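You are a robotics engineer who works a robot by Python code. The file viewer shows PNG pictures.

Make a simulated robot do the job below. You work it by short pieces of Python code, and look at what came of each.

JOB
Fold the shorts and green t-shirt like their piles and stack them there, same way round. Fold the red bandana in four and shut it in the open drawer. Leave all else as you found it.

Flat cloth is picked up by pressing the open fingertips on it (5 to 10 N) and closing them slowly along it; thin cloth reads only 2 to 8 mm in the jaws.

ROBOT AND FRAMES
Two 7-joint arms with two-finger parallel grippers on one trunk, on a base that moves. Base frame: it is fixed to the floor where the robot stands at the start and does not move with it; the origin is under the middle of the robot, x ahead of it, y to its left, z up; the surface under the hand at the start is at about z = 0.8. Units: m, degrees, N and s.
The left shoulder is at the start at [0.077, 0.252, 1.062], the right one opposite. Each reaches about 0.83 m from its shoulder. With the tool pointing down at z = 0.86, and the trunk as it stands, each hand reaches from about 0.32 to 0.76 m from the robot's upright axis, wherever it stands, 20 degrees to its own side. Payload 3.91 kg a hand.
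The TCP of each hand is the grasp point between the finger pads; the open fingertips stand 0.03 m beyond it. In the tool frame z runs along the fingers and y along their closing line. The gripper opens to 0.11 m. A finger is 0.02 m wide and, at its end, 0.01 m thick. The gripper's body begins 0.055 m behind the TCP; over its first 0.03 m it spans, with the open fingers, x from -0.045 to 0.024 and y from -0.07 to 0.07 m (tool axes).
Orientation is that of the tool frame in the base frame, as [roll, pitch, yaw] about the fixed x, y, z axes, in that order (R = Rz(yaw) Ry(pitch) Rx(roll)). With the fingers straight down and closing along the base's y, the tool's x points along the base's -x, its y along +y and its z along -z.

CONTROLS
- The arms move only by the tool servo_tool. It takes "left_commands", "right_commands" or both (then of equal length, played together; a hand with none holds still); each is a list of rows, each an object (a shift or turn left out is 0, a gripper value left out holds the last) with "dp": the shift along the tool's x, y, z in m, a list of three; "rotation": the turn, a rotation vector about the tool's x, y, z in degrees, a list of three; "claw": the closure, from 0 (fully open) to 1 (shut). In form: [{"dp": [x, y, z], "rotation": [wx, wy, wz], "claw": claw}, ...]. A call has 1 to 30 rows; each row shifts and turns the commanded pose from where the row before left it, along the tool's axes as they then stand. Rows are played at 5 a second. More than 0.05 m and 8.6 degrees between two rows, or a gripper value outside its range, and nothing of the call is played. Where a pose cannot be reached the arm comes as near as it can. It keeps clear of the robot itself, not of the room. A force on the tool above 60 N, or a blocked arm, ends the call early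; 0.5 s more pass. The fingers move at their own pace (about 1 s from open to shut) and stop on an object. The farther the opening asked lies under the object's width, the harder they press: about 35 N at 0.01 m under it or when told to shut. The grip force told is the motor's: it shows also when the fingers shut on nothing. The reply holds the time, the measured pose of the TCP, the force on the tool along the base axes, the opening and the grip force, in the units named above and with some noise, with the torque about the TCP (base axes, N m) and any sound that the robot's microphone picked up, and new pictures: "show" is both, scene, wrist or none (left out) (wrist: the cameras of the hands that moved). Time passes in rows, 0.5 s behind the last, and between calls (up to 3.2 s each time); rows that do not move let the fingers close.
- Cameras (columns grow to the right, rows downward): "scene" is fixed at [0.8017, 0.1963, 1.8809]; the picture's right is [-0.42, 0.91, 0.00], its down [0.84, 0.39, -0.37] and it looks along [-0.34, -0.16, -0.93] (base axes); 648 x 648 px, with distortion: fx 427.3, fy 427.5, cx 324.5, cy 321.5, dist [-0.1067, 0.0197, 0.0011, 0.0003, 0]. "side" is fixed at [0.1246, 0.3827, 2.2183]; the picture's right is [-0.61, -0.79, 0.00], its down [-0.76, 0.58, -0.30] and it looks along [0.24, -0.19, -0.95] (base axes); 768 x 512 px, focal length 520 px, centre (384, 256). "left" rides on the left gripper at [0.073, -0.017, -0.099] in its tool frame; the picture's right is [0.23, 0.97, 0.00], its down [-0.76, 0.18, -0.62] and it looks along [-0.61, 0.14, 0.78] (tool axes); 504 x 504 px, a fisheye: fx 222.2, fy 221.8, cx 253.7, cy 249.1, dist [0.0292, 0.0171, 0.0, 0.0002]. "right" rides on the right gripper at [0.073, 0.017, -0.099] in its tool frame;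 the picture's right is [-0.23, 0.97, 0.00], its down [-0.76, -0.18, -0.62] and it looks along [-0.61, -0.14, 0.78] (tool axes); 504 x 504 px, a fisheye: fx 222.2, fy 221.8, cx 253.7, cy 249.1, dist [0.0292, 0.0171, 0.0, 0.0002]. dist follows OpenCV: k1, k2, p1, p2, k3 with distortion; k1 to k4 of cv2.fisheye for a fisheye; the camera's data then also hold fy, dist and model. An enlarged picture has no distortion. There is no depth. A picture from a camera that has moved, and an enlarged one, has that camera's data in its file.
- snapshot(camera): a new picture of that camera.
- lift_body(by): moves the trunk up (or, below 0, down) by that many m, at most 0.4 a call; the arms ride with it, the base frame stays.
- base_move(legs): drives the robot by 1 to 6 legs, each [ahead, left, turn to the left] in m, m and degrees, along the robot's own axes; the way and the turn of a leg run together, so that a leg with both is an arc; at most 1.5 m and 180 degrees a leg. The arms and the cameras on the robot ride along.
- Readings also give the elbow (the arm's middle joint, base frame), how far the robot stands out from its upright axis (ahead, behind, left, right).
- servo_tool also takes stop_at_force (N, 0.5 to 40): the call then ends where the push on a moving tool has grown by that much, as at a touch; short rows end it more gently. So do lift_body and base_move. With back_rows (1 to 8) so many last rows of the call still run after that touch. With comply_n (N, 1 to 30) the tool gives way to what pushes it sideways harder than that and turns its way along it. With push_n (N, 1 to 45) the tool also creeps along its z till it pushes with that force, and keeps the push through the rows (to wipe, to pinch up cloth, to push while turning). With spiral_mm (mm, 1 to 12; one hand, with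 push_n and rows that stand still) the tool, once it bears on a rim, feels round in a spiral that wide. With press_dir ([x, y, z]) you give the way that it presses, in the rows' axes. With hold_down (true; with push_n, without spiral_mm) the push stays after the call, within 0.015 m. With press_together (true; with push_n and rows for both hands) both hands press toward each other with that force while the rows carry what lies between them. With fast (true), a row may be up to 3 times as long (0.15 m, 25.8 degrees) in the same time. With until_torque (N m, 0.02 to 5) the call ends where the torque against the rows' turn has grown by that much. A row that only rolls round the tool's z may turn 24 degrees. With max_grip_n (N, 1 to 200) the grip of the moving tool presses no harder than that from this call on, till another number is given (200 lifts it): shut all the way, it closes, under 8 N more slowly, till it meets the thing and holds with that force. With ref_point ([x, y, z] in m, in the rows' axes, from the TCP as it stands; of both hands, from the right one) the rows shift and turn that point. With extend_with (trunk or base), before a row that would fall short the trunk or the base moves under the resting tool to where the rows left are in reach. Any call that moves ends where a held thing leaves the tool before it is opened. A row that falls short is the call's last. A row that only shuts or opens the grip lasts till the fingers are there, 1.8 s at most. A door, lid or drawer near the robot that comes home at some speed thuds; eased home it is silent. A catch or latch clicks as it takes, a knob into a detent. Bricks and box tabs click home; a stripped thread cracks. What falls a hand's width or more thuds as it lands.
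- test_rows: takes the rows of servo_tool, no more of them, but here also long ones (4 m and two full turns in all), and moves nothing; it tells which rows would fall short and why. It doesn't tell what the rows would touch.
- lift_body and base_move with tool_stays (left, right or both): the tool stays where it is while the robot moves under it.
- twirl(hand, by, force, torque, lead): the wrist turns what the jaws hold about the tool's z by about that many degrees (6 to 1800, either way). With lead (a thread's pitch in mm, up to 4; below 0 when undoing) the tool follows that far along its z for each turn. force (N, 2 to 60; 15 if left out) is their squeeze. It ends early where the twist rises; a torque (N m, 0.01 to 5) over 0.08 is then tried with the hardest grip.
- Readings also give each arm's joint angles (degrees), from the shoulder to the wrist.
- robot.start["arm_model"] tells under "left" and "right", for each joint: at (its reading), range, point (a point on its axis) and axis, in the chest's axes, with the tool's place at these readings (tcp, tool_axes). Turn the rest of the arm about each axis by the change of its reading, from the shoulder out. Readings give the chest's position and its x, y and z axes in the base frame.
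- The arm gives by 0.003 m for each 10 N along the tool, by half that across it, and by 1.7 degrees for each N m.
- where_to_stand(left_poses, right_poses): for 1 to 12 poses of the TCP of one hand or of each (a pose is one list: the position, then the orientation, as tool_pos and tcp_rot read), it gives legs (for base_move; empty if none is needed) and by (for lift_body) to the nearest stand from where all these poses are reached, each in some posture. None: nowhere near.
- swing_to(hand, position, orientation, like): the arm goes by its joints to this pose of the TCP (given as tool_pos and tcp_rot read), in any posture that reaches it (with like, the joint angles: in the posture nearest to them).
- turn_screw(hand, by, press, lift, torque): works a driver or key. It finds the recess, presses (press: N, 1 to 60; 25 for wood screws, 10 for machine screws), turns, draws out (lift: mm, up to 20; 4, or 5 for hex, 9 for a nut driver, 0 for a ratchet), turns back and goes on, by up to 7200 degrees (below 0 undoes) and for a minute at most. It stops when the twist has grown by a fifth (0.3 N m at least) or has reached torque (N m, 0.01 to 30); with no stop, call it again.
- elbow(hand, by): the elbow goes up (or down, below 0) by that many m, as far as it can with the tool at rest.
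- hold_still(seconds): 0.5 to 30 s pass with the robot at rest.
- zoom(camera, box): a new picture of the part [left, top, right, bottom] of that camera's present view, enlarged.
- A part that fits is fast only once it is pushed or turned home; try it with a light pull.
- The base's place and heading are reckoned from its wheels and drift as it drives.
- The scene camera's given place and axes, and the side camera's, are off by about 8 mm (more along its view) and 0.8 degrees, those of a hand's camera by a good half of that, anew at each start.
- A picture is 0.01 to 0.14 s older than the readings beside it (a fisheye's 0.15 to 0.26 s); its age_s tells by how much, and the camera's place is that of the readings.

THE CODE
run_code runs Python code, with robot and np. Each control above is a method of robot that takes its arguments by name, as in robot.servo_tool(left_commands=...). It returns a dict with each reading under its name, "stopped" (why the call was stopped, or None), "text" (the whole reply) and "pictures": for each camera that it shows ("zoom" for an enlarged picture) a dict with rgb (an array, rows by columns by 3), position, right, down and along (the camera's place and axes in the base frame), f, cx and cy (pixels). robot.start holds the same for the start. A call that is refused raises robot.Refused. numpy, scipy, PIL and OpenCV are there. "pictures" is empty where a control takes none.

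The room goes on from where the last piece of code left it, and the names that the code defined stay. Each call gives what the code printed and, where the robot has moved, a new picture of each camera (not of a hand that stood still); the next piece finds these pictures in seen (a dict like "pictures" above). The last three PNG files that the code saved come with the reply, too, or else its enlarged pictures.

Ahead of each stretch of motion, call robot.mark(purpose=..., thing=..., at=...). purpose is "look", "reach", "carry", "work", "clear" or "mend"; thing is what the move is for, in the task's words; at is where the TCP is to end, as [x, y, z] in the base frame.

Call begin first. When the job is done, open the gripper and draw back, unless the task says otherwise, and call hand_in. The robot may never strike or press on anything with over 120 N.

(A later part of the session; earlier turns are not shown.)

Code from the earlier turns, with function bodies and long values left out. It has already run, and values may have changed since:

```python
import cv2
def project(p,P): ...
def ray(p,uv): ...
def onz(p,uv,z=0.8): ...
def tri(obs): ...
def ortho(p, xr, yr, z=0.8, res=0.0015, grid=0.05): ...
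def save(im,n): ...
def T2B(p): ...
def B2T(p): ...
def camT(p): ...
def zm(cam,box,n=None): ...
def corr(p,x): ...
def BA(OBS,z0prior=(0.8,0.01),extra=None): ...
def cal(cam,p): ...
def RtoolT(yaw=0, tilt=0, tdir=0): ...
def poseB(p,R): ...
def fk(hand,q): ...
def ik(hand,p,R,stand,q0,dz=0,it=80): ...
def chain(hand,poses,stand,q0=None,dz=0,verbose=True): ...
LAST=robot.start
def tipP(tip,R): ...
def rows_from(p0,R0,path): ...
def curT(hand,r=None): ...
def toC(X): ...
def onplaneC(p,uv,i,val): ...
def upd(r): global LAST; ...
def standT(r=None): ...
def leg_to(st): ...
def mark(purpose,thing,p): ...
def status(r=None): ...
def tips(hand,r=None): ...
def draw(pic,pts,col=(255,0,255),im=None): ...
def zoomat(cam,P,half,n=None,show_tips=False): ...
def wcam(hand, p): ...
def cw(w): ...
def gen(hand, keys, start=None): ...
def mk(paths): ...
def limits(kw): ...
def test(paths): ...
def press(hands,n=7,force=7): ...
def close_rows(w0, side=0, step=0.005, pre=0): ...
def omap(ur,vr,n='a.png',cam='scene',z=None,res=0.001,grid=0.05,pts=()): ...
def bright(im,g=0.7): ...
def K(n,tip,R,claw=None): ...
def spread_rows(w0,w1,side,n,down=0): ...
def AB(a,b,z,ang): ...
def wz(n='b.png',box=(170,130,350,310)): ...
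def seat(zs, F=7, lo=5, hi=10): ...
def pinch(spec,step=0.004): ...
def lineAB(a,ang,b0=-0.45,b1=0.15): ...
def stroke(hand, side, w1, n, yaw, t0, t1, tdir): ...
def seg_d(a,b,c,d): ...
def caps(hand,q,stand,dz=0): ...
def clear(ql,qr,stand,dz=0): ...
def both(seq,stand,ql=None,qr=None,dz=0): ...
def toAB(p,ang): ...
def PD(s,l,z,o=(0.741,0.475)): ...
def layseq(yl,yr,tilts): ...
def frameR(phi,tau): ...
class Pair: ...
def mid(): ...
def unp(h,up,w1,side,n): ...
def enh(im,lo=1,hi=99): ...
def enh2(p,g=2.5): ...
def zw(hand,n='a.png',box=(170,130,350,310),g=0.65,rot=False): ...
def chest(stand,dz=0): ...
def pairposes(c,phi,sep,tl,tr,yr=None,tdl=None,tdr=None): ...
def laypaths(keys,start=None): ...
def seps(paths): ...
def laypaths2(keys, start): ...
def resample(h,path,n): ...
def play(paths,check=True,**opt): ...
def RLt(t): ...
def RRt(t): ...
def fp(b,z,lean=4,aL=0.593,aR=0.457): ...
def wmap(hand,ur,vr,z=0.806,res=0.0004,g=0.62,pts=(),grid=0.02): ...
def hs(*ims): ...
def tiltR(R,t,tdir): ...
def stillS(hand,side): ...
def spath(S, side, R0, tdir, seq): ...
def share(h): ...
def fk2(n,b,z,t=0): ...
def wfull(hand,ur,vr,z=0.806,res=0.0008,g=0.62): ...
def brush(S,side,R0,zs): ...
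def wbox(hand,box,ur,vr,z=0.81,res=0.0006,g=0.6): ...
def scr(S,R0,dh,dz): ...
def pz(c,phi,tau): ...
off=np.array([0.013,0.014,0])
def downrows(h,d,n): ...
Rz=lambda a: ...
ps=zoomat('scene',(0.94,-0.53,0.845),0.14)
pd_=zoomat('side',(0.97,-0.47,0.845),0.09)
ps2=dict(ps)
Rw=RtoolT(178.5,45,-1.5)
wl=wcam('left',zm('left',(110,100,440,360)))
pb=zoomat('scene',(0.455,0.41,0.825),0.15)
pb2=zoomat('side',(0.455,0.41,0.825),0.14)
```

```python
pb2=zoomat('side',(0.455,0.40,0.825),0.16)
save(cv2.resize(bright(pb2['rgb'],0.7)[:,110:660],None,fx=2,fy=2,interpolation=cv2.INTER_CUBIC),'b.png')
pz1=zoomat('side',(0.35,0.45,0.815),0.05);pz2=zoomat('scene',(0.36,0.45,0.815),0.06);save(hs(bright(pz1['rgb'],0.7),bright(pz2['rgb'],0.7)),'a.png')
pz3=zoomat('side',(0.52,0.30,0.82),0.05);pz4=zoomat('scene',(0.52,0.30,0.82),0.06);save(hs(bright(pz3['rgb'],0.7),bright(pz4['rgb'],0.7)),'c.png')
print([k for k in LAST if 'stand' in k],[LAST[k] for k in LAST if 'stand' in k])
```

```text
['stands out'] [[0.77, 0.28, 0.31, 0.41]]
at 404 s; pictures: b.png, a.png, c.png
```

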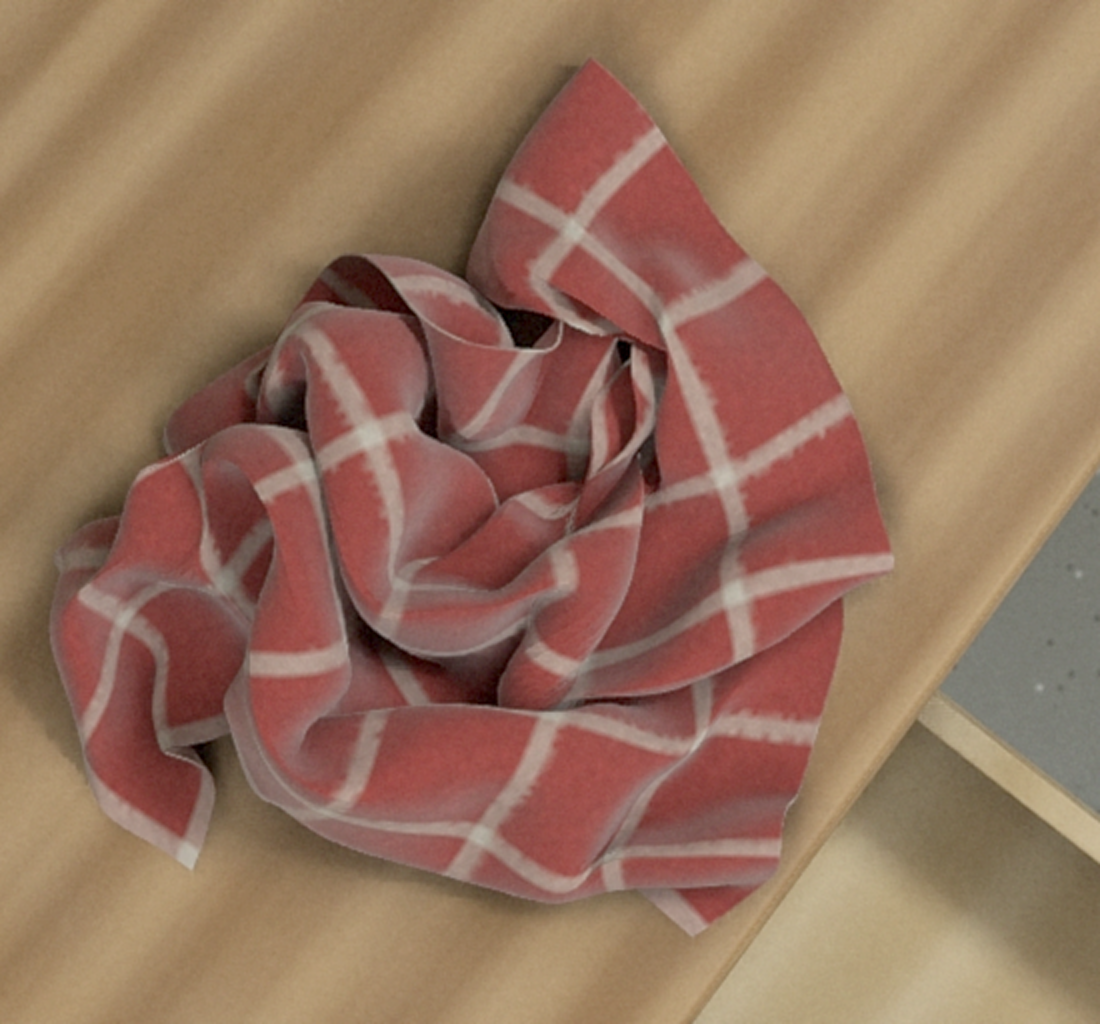

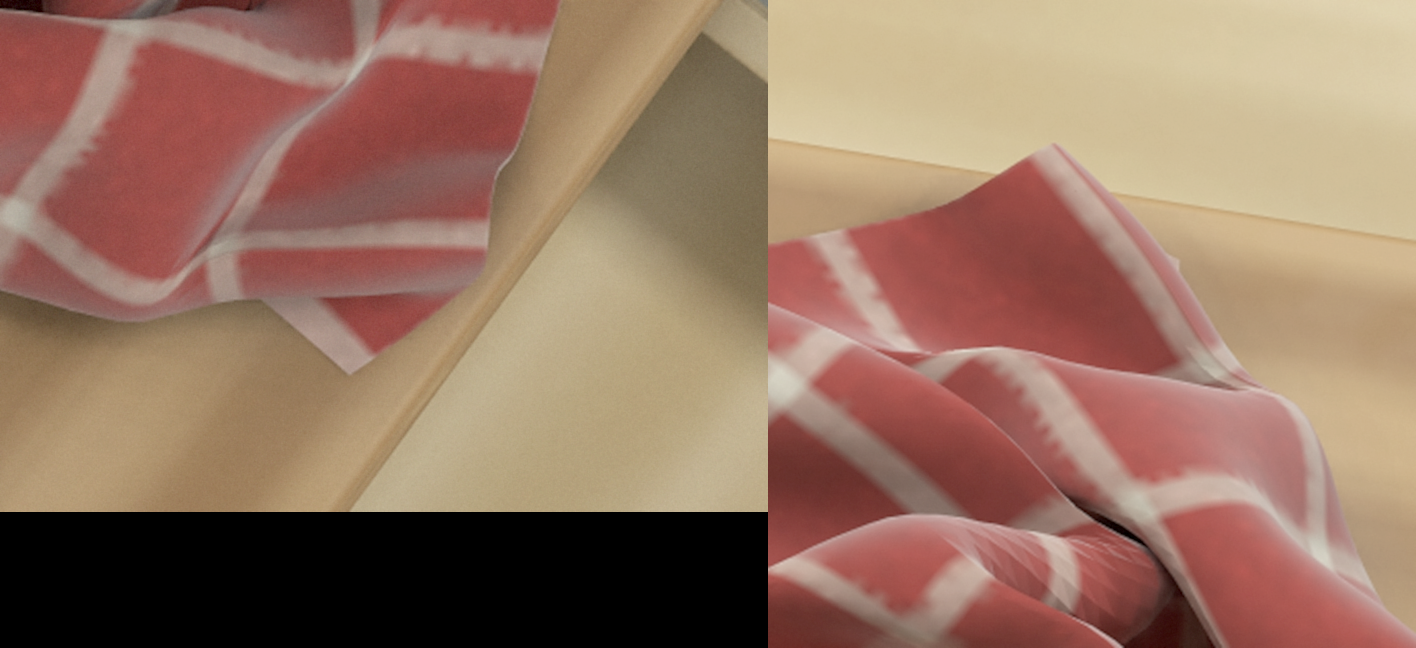

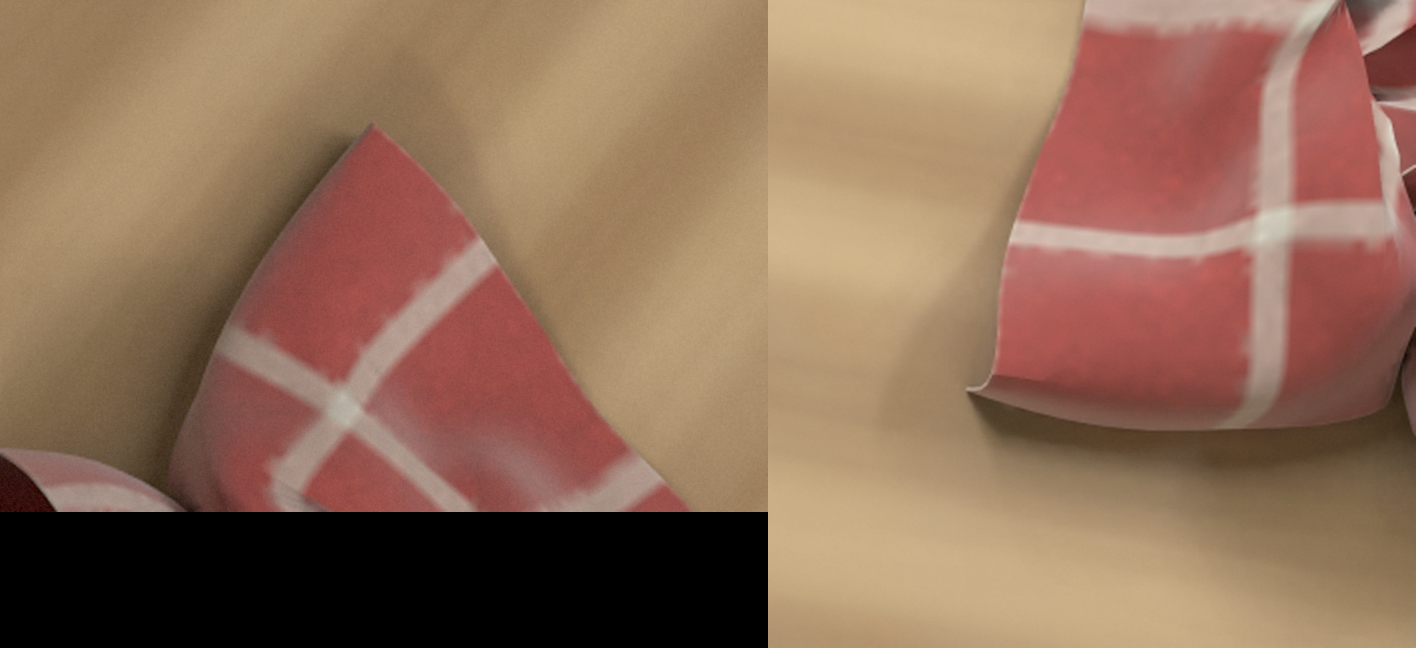

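```python
for n,a,b in [('A top',(373,127),(227,376)),('A corner',(373,124),(200,390)),('cross',(343,410),(500,230)),('edge line1',(488,250),(245,232)),('far line',(225,338),(467,425)),('edge line2',(652,468),(318,8))]:
    print(n,np.round(tri([(pz3,a),(pz4,b)])[0],3),np.round(tri([(pz3,a),(pz4,b)])[1][0],4))
for n,a,b in [('B',(487,235),(274,155)),("B'",(351,374),(410,261)),('line',(548,50),(57,235)),('cross',(222,250),(435,362))]:
    print(n,np.round(tri([(pz1,a),(pz2,b)])[0],3),np.round(tri([(pz1,a),(pz2,b)])[1][0],4))
print(onz(pz1,(351,374),0.804),onz(pz1,(275,303),0.804),onz(pz1,(455,293),0.81),onz(pz1,(440,400),0.803))
```

```text
A top [0.536 0.282 0.825] 0.0005
A corner [0.538 0.28  0.816] 0.0015
cross [0.502 0.328 0.838] 0.0008
edge line1 [0.504 0.286 0.815] 0.0007
far line [0.535 0.331 0.815] 0.0007
edge line2 [0.453 0.3   0.807] 0.0003
B [0.334 0.434 0.833] 0.0005
B' [0.341 0.472 0.809] 0.0006
line [0.348 0.401 0.809] 0.0003
cross [0.372 0.466 0.833] 0.0016
[0.3416 0.4726 0.804 ] [0.3619 0.4713 0.804 ] [0.3343 0.4481 0.81  ] [0.3247 0.4659 0.803 ]
at 404 s; pictures: none, as the robot has not moved
```

```python
stB=(0.02,0.10,14)
def rel_to_now(tip,R,st):
    s=standT();d=Rz(s[2]-st[2]);return d@(np.array(tip,float)-[st[0],st[1],0])+[s[0],s[1],0],d@R
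hR=rel_to_now((0.525,0.305,0.90),RtoolT(-12),stB);hL=rel_to_now((0.345,0.53,0.94),RtoolT(105),stB);print(hR[0],hL[0])
mark('clear','shorts',hL[0]+[0,0,0.03])
tl=curT('left')[0]+0.03*curT('left')[1][:,2];tr=curT('right')[0]+0.03*curT('right')[1][:,2]
pl=gen('left',[K(3,tl+[-0.008,0,0.035],curT('left')[1],0.0),K(10,(0.85,-0.35,0.935),RtoolT(140,25,0),cw(0.07)),K(19,*hL,cw(0.03))])
pr=gen('right',[K(4,tr+[-0.02,0,0.03],RtoolT(-103,19,15),0.95),K(11,(0.83,-0.60,0.915),RtoolT(-62,8,15),cw(0.02)),K(19,*hR,cw(0.03))])
both([(pl[i][:2],pr[i][:2]) for i in range(2,19,4)],standT(),dz=0.13)
r=play({'left':pl,'right':pr})
mark('reach','red bandana',(0.525,0.305,0.835))
r=upd(robot.base_move(legs=[leg_to(stB)]));status()
p,im=omap((0.70,1.10),(-0.76,-0.33),n=None,z=0.84,res=0.0008);p2,im2=omap((0.70,1.10),(-0.76,-0.33),n=None,z=0.84,res=0.0008,cam='side');save(hs(bright(im,0.6),bright(im2,0.6)),'b.png')
save(hs(wbox('right',(120,70,400,350),(0.42,0.62),(0.20,0.42),z=0.817,res=0.0004,g=0.7),wbox('left',(100,60,400,330),(0.28,0.48),(0.34,0.56),z=0.81,res=0.0004,g=0.7)),'a.png')
```

```text
[ 0.7981 -0.456   0.9   ] [ 0.6756 -0.1952  0.94  ]
L [ 0.99 -0.48  0.9 ] 0.000 [  94    6  -92   52 -141   50   65] R [ 0.9  -0.65  0.92] 0.000 [ 103   22  -96   72 -106   64  -19] (np.float64(0.053), 'fore', 'cam')
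L [ 0.91 -0.42  0.94] 0.000 [ 102   25  -94   82 -128   62   48] R [ 0.87 -0.64  0.94] 0.000 [ 106   23  -97   78 -102   69  -33] (np.float64(0.077), 'body', 'cam')
L [ 0.82 -0.33  0.96] 0.000 [ 109   42  -99  103 -112   70   19] R [ 0.83 -0.6   0.94] 0.000 [108  18 -98  80 -96  76 -54] (np.float64(0.129), 'body', 'cam')
L [ 0.73 -0.25  0.97] 0.000 [ 113   59 -101  113  -97   75  -18] R [ 0.81 -0.52  0.94] 0.000 [107   6 -98  70 -92  79 -76] (np.float64(0.122), 'cam', 'cam')
L [ 0.68 -0.2   0.97] 0.000 [ 115   68 -103  117  -92   82  -40] R [ 0.8  -0.46  0.93] 0.000 [105  -8 -98  54 -90  82 -92] (np.float64(0.111), 'cam', 'cam')
t 414.4 stand [ 0.014  0.107 14.4  ] chest z 1.203
left tcp [0.3334 0.534  0.9706] tip [0.3334 0.5343 0.9406] z [-0.    0.01 -1.  ] F [-0.1 -0.6  0.3] w 0.0299 gf 0.1 [ 115.   68. -102.  118.  -92.   82.  -39.]
right tcp [0.5162 0.3118 0.9298] tip [0.5161 0.3118 0.8998] z [-0. -0. -1.] F [-0.2  0.1 -0.4] w 0.0292 gf 0.1 [105.  -8. -96.  54. -91.  82. -92.]
at 414 s; pictures: scene, right, left, side, b.png, a.png
```

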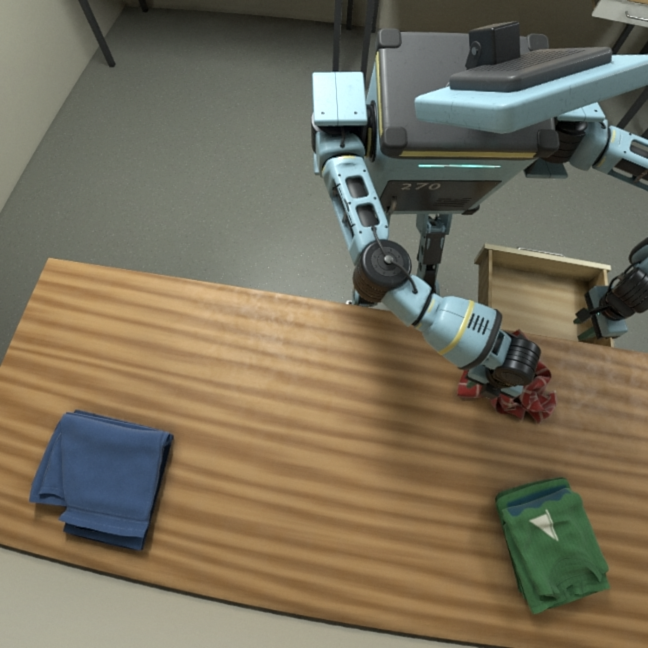

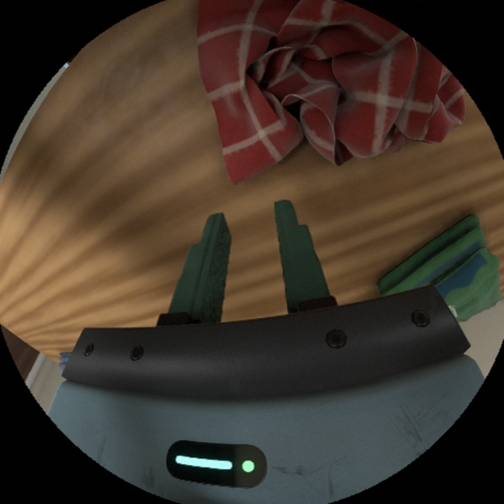

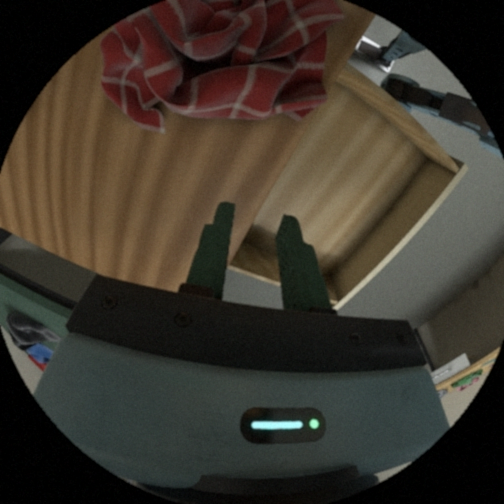

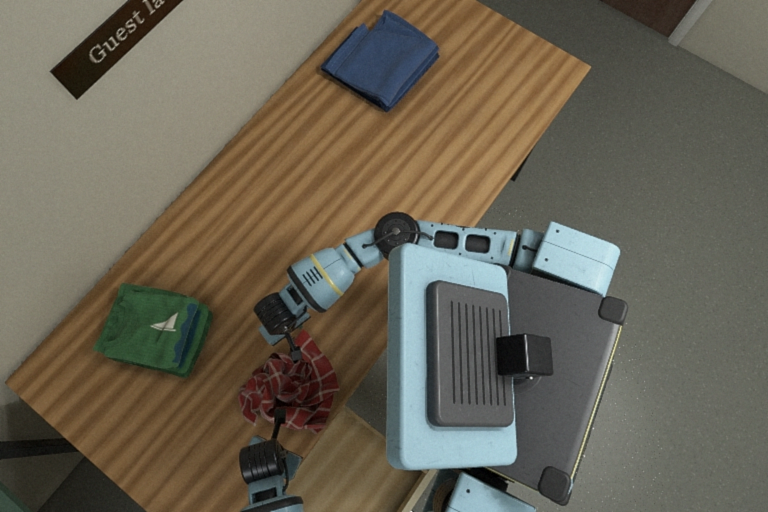

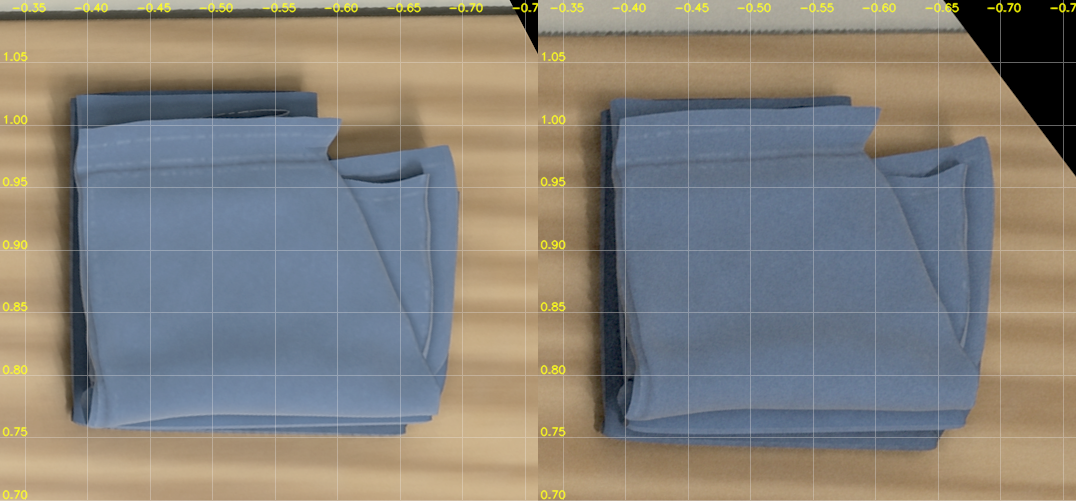

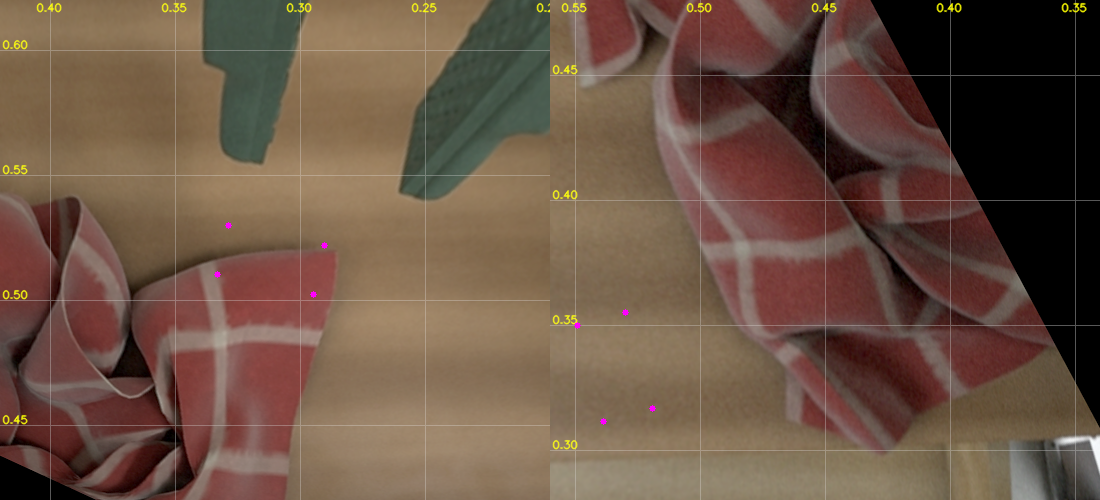

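```python
RA=RtoolT(1.5)
r=play({'right':gen('right',[K(5,(0.502,0.313,0.85),RA),K(10,(0.502,0.3125,0.809),RA)])})
seat({'right':0.803},F=7,lo=5.5,hi=9.5);status();share('right')
save(bright(zm('right',(170,110,350,290))['rgb'],0.6),'a.png')
```

```text
F {'right': 2.4}
F {'right': 6.2}
t 418.0 stand [ 0.014  0.107 14.4  ] chest z 1.2035
left tcp [0.3329 0.5342 0.9707] tip [0.3329 0.5344 0.9407] z [-0.    0.01 -1.  ] F [-0.3 -0.3  0.3] w 0.0299 gf 0.0 [ 115.   68. -103.  118.  -92.   82.  -39.]
right tcp [0.5018 0.3128 0.8319] tip [0.5018 0.3128 0.8019] z [-0.  0. -1.] F [-0.4 -0.5  5.9] w 0.029 gf 0.2 [  95.  -11. -101.   48.  -95.   74. -106.]
right Ft [ 0.5 -0.5 -5.9] Tt [-0.078 -0.086  0.01 ] y of load 0.0157
at 418 s; pictures: scene, right, side, a.png
```

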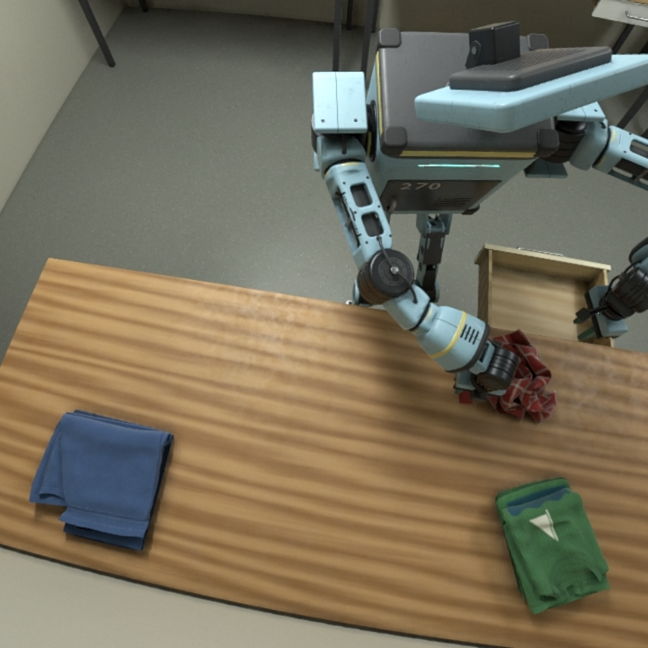

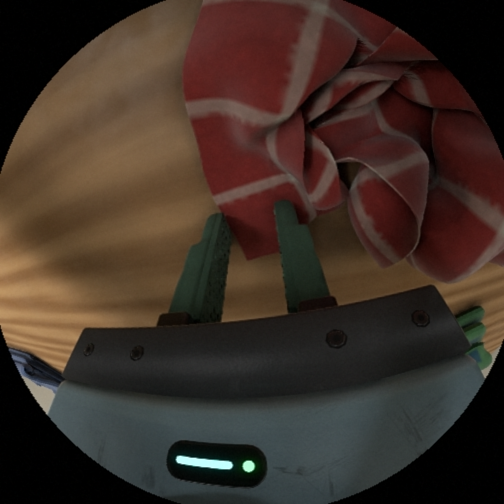

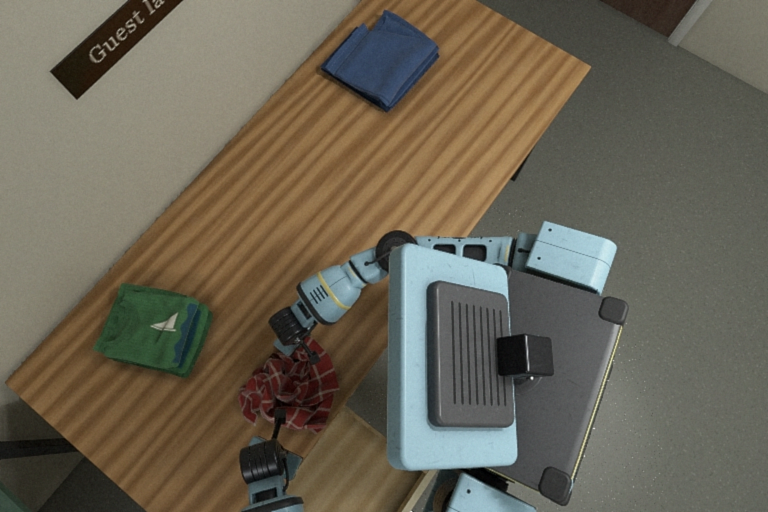

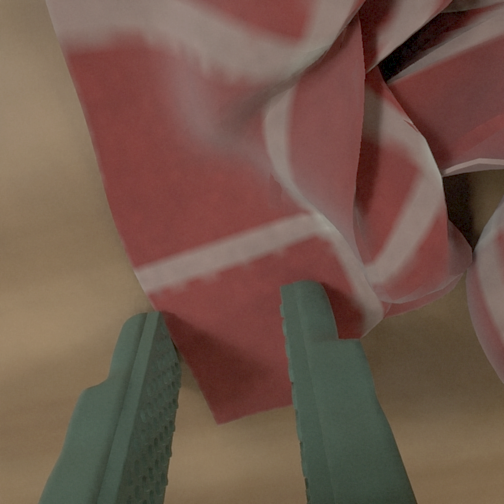

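```python
SR=stillS('right',1)
P=spath(SR,1,RA,91.5,[(0.029,1.2,-0.0002),(0.025,1.8,-0.0003),(0.021,2,-0.0004),(0.017,2.2,-0.0004),(0.013,2.4,-0.0005),(0.006,2.4,-0.0005),(0.003,2.4,-0.0005)])
P[-2]=P[-2][:2]+(1.0,);P[-1]=P[-1][:2]+(1.0,);P.append(P[-1])
r=play({'right':P});status()
save(bright(zm('right',(170,110,350,290))['rgb'],0.6),'a.png')
```

```text
t 420.3 stand [ 0.014  0.107 14.4  ] chest z 1.2034
left tcp [0.333  0.5341 0.9708] tip [0.333  0.5343 0.9408] z [-0.    0.01 -1.  ] F [-0.2 -0.5  0.2] w 0.0299 gf 0.1 [ 115.   68. -102.  118.  -92.   82.  -39.]
right tcp [0.5014 0.324  0.8314] tip [0.5014 0.3252 0.8014] z [ 0.    0.04 -1.  ] F [-0.2 -1.3  6.8] w 0.0 gf 27.9 [  95.  -12. -101.   46.  -95.   72. -107.]
at 420 s; pictures: scene, right, side, a.png
```

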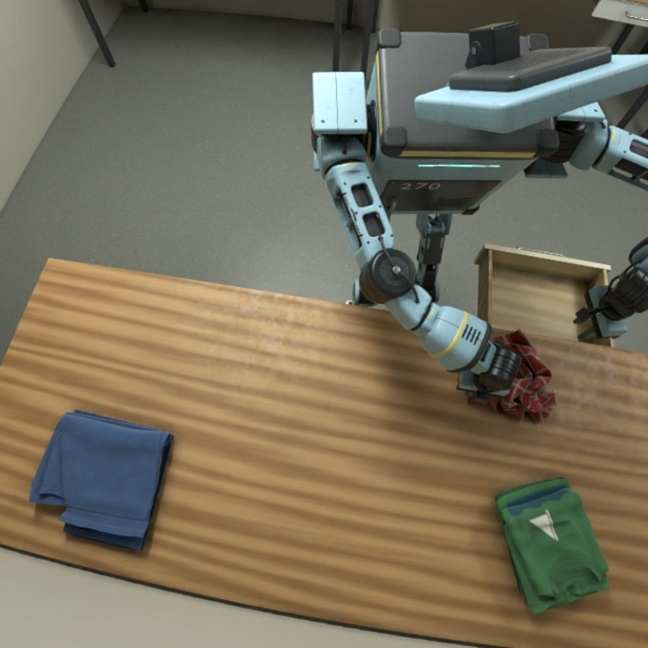

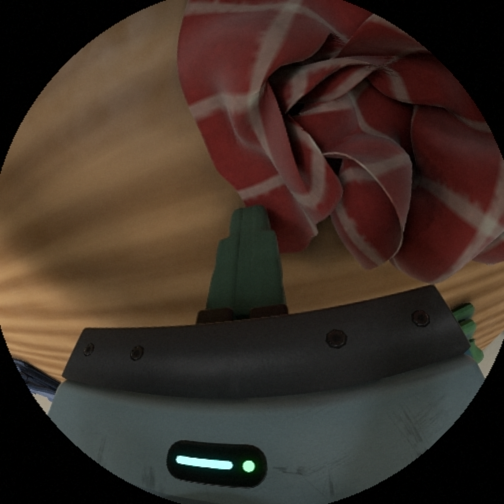

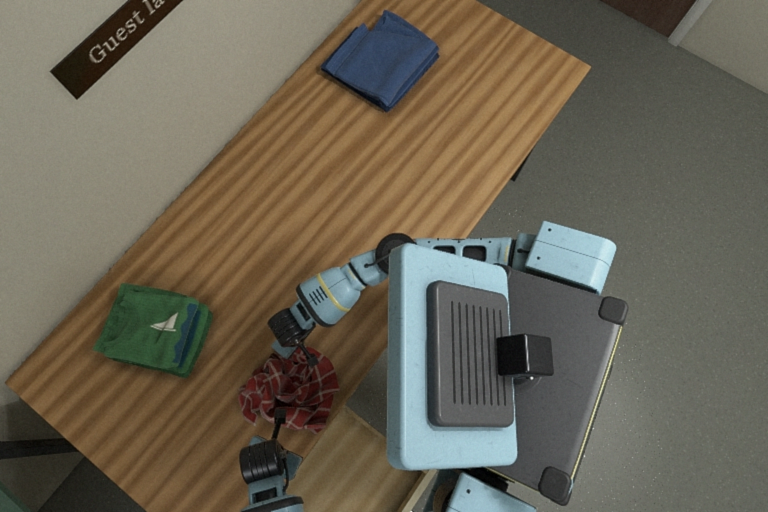

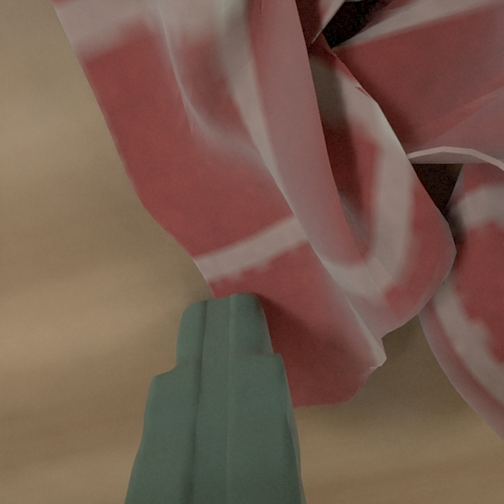

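```python
mark('mend','red bandana',(0.502,0.318,0.832))
tr=curT('right')[0]+0.03*curT('right')[1][:,2]
RA=RtoolT(8)
pr=gen('right',[K(1,tr+[0,-0.002,0.0008],RtoolT(1.5,0,0),1.0),K(5,tr+[0,-0.032,0.0008],RtoolT(1.5),1.0),K(7,tr+[0,-0.031,0.012],RtoolT(2.5),cw(0.012)),K(10,(0.503,0.3175,0.812),RA,cw(0.032)),K(12,(0.503,0.3175,0.8085),RA,cw(0.032))])
r=play({'right':pr});status()
save(hs(bright(zm('right',(170,110,350,290))['rgb'],0.6),wbox('right',(120,70,400,350),(0.42,0.60),(0.22,0.42),z=0.803,res=0.0004,g=0.7)),'a.png')
```

```text
t 423.0 stand [ 0.014  0.107 14.4  ] chest z 1.2033
left tcp [0.3334 0.5345 0.9707] tip [0.3334 0.5347 0.9407] z [-0.    0.01 -1.  ] F [-0.4 -0.3  0.2] w 0.0299 gf 0.1 [ 115.   68. -102.  118.  -92.   82.  -39.]
right tcp [0.503  0.3182 0.8357] tip [0.5028 0.3181 0.8057] z [-0. -0. -1.] F [-0.   0.3 -0.1] w 0.0322 gf 0.0 [  96.  -12. -101.   45.  -95.   75. -114.]
at 423 s; pictures: scene, right, side, a.png
```

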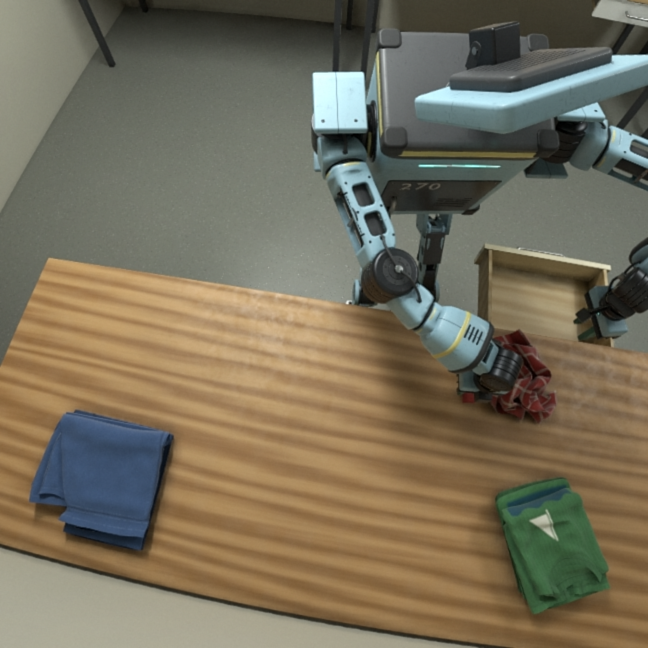

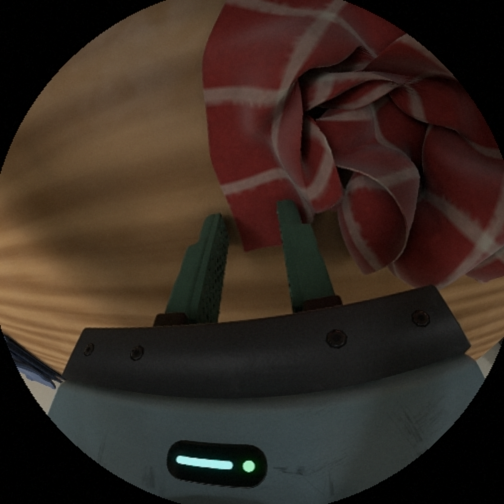

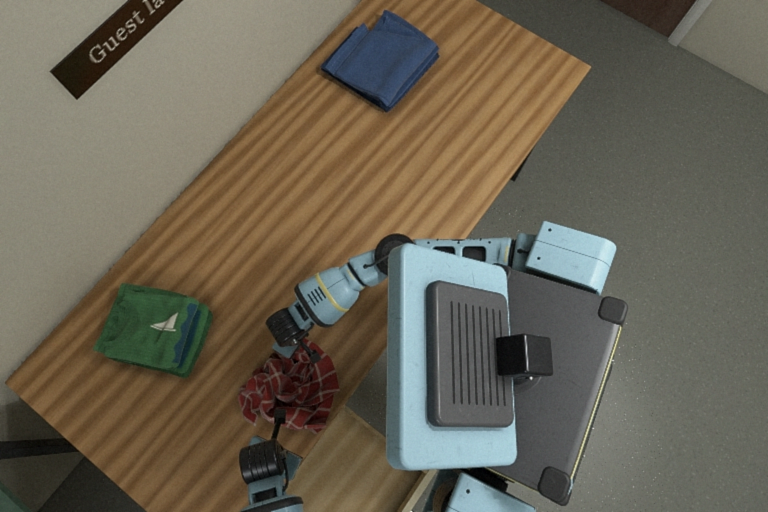

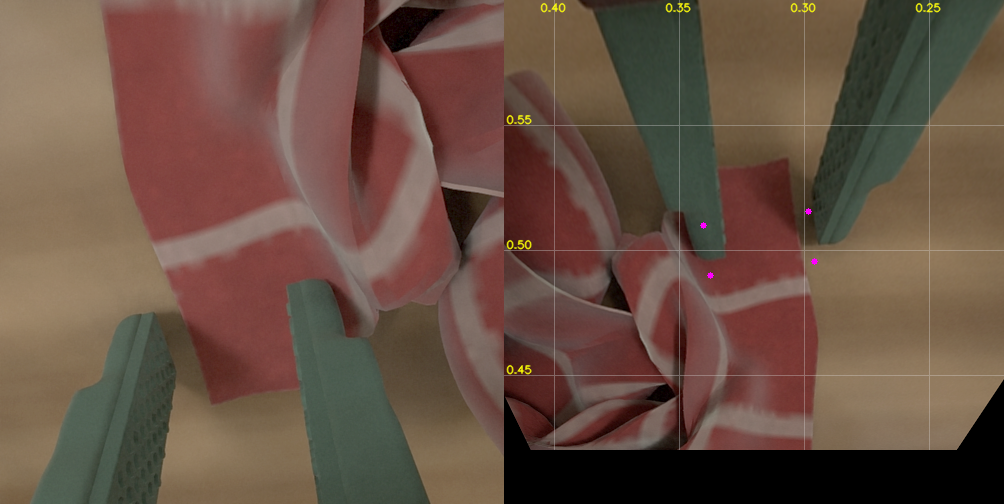

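```python
r=play({'right':gen('right',[K(2,(0.508,0.323,0.8095),RA,cw(0.028)),K(4,(0.511,0.3275,0.8075),RA,cw(0.027))])})
seat({'right':0.8018},F=7.5,lo=6,hi=9.5);status();share('right')
save(bright(zm('right',(170,110,350,290))['rgb'],0.6),'a.png')
```

```text
F {'right': 6.0}
t 424.8 stand [ 0.014  0.107 14.4  ] chest z 1.2035
left tcp [0.3329 0.5342 0.9709] tip [0.3329 0.5344 0.9409] z [-0.    0.01 -1.  ] F [-0.3 -0.3  0.2] w 0.0299 gf 0.0 [ 115.   68. -102.  118.  -92.   82.  -39.]
right tcp [0.5111 0.3282 0.832 ] tip [0.5113 0.3282 0.802 ] z [ 0.  0. -1.] F [-0.6 -0.4  5.8] w 0.0281 gf 0.1 [  94.  -16. -101.   37.  -94.   74. -119.]
right Ft [ 0.7 -0.3 -5.8] Tt [-0.054 -0.002  0.01 ] y of load 0.011
at 425 s; pictures: scene, right, side, a.png
```

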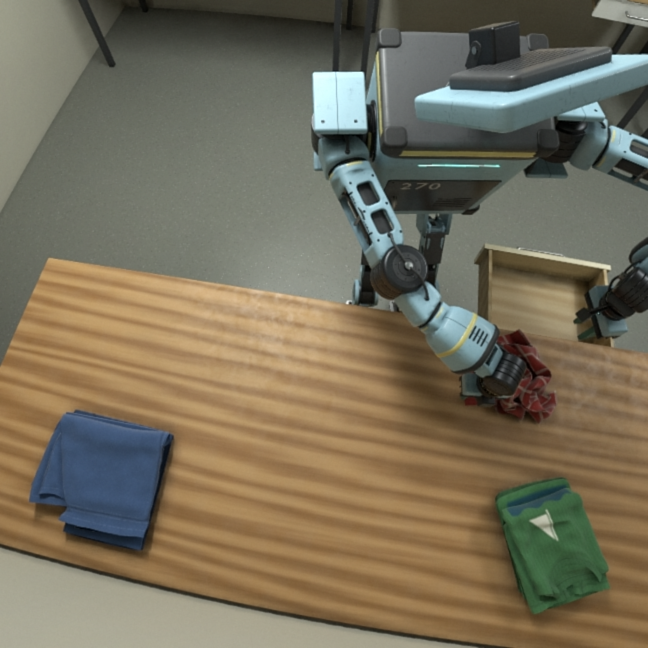

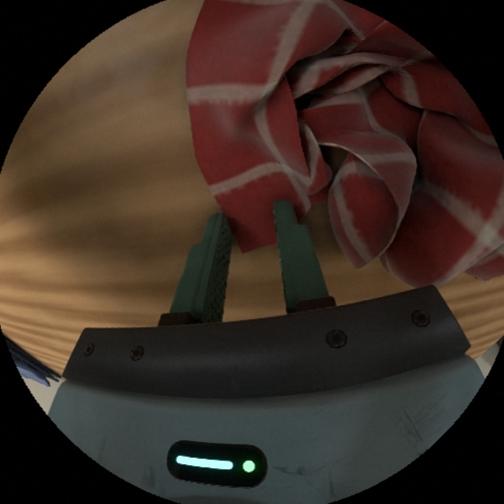

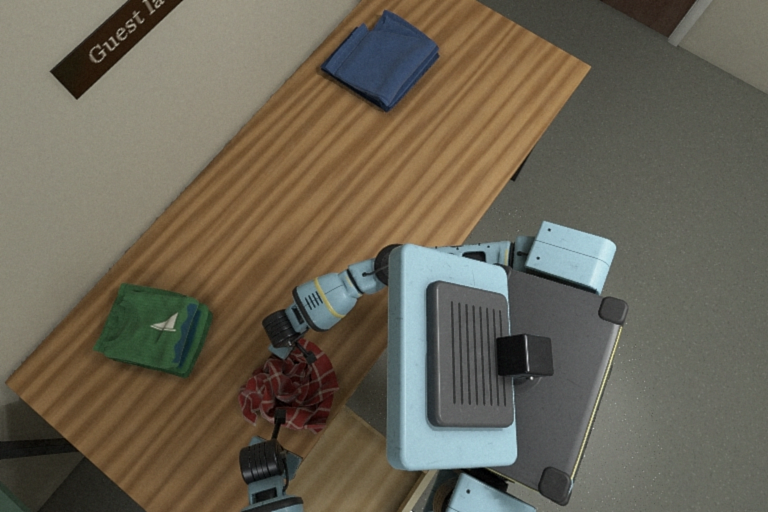

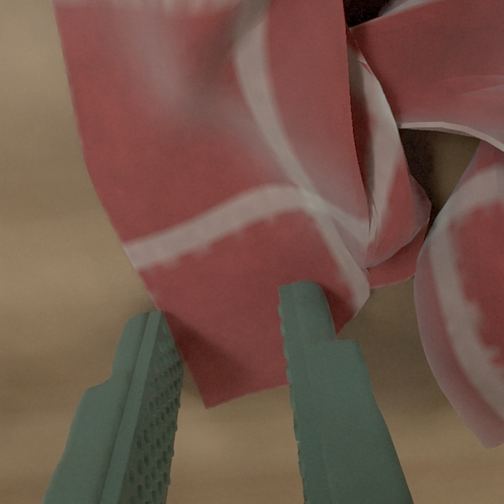

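```python
r=pinch({'right':-1},step=0.0035);status()
save(bright(zm('right',(170,110,350,290))['rgb'],0.6),'a.png')
```

```text
t 426.2 stand [ 0.014  0.107 14.4  ] chest z 1.2033
left tcp [0.3331 0.5343 0.9706] tip [0.3331 0.5346 0.9406] z [-0.    0.01 -1.  ] F [-0.3 -0.4  0. ] w 0.0299 gf 0.2 [ 115.   68. -102.  118.  -92.   82.  -39.]
right tcp [0.5125 0.3168 0.8319] tip [0.5124 0.317  0.8019] z [-0.    0.01 -1.  ] F [-1.   1.4  4.4] w 0.0 gf 24.1 [  95.  -13. -101.   42.  -94.   74. -117.]
at 426 s; pictures: scene, right, side, a.png
```

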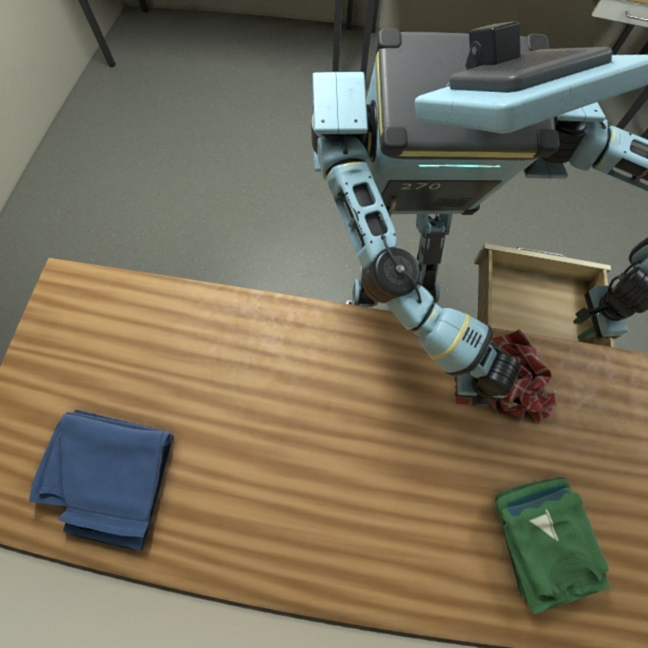

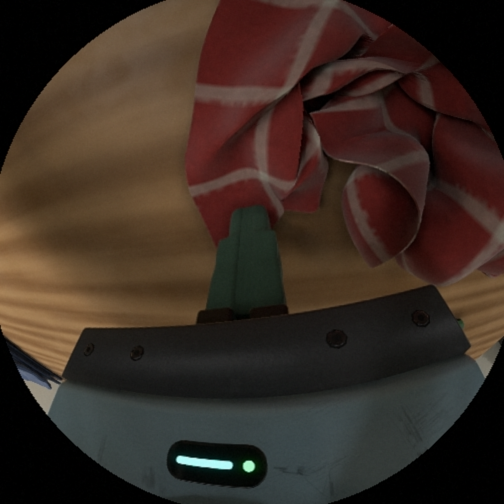

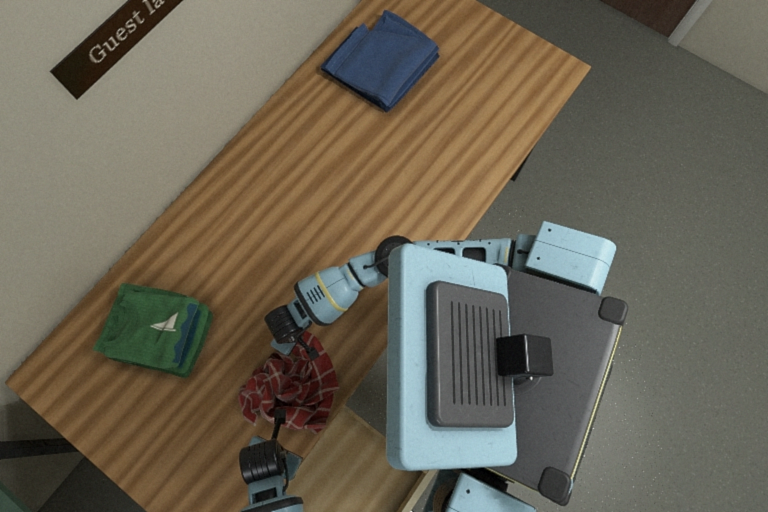

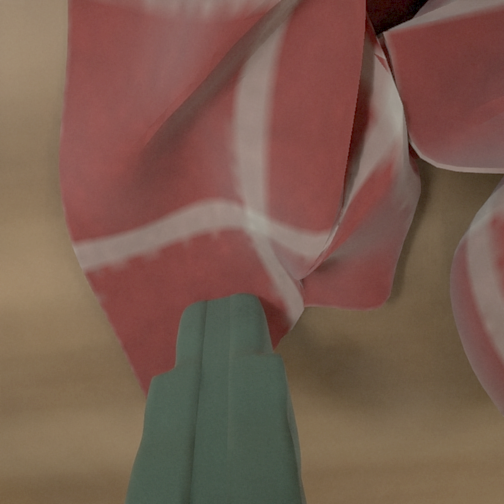

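```python
tr=curT('right')[0]+0.03*curT('right')[1][:,2]
pr=gen('right',[K(7,tr+[0.004,-0.062,0.0003],curT('right')[1],1.0),K(9,tr+[0.004,-0.063,0.016],curT('right')[1],cw(0.012)),K(13,tr+[0.0,-0.052,0.028],RA,cw(0.048))])
r=play({'right':pr});status()
save(hs(bright(zm('right',(170,110,350,290))['rgb'],0.6),wbox('right',(120,70,400,350),(0.42,0.60),(0.17,0.37),z=0.804,res=0.0004,g=0.7)),'a.png')
```

```text
t 429.1 stand [ 0.014  0.107 14.4  ] chest z 1.2033
left tcp [0.3334 0.5346 0.9706] tip [0.3334 0.5348 0.9406] z [-0.    0.01 -1.  ] F [-0.3 -0.3  0. ] w 0.0299 gf 0.1 [ 115.   68. -102.  118.  -92.   82.  -39.]
right tcp [0.5121 0.2634 0.8578] tip [0.5122 0.2635 0.8278] z [ 0.  0. -1.] F [-0.3  0.3 -0.2] w 0.0485 gf 0.0 [  99.    1. -101.   64.  -95.   75. -108.]
at 429 s; pictures: scene, right, side, a.png
```

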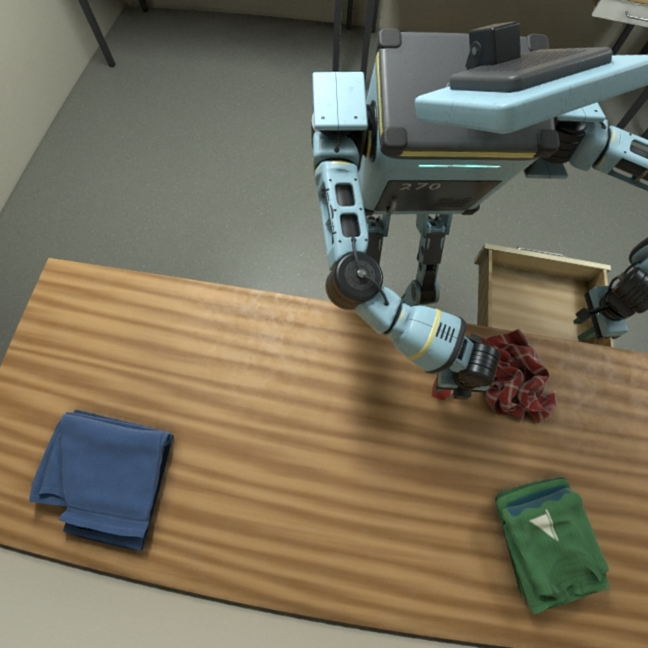

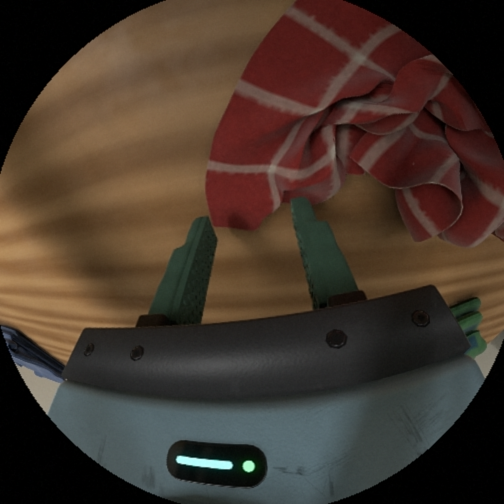

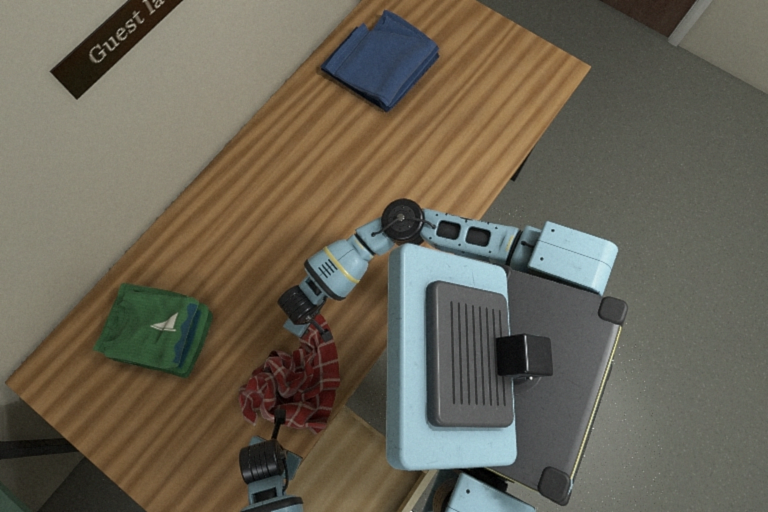

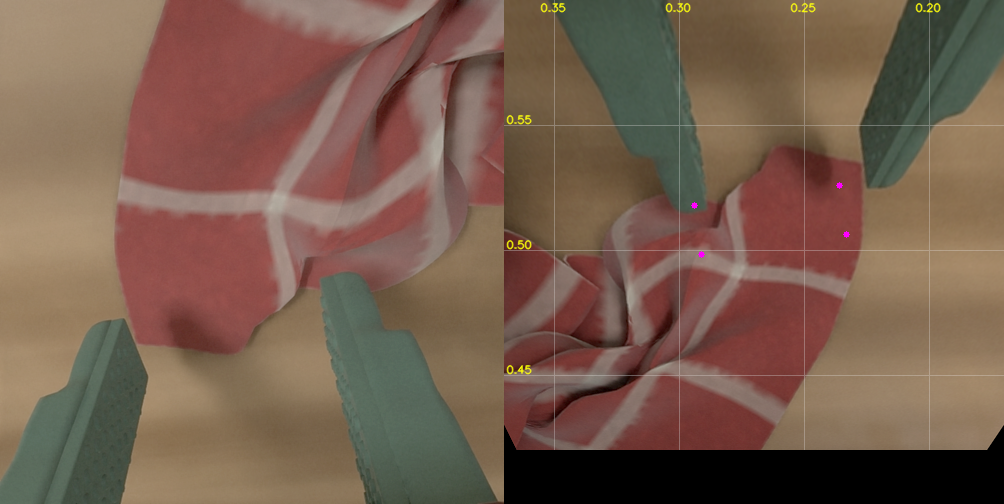

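```python
RA=RtoolT(32)
r=play({'right':gen('right',[K(4,(0.5045,0.260,0.818),RA,cw(0.044)),K(6,(0.5045,0.260,0.8075),RA,cw(0.044))])})
seat({'right':0.801},F=8.5,lo=7,hi=10);status();share('right')
save(bright(zm('right',(170,110,350,290))['rgb'],0.6),'a.png')
```

```text
F {'right': 7.1}
t 431.7 stand [ 0.014  0.107 14.4  ] chest z 1.2034
left tcp [0.3329 0.5342 0.9703] tip [0.3329 0.5344 0.9403] z [-0.    0.01 -1.  ] F [-0.5 -0.4 -0.1] w 0.0299 gf 0.0 [ 115.   68. -103.  118.  -92.   82.  -39.]
right tcp [0.505  0.261  0.8318] tip [0.5048 0.2611 0.8018] z [-0.  0. -1.] F [-0.4  0.3  7. ] w 0.0425 gf 0.1 [  97.    0. -103.   64.  -96.   73. -132.]
right Ft [ 0.2  0.5 -7. ] Tt [-0.092 -0.011 -0.   ] y of load 0.0108
at 432 s; pictures: scene, right, side, a.png
```

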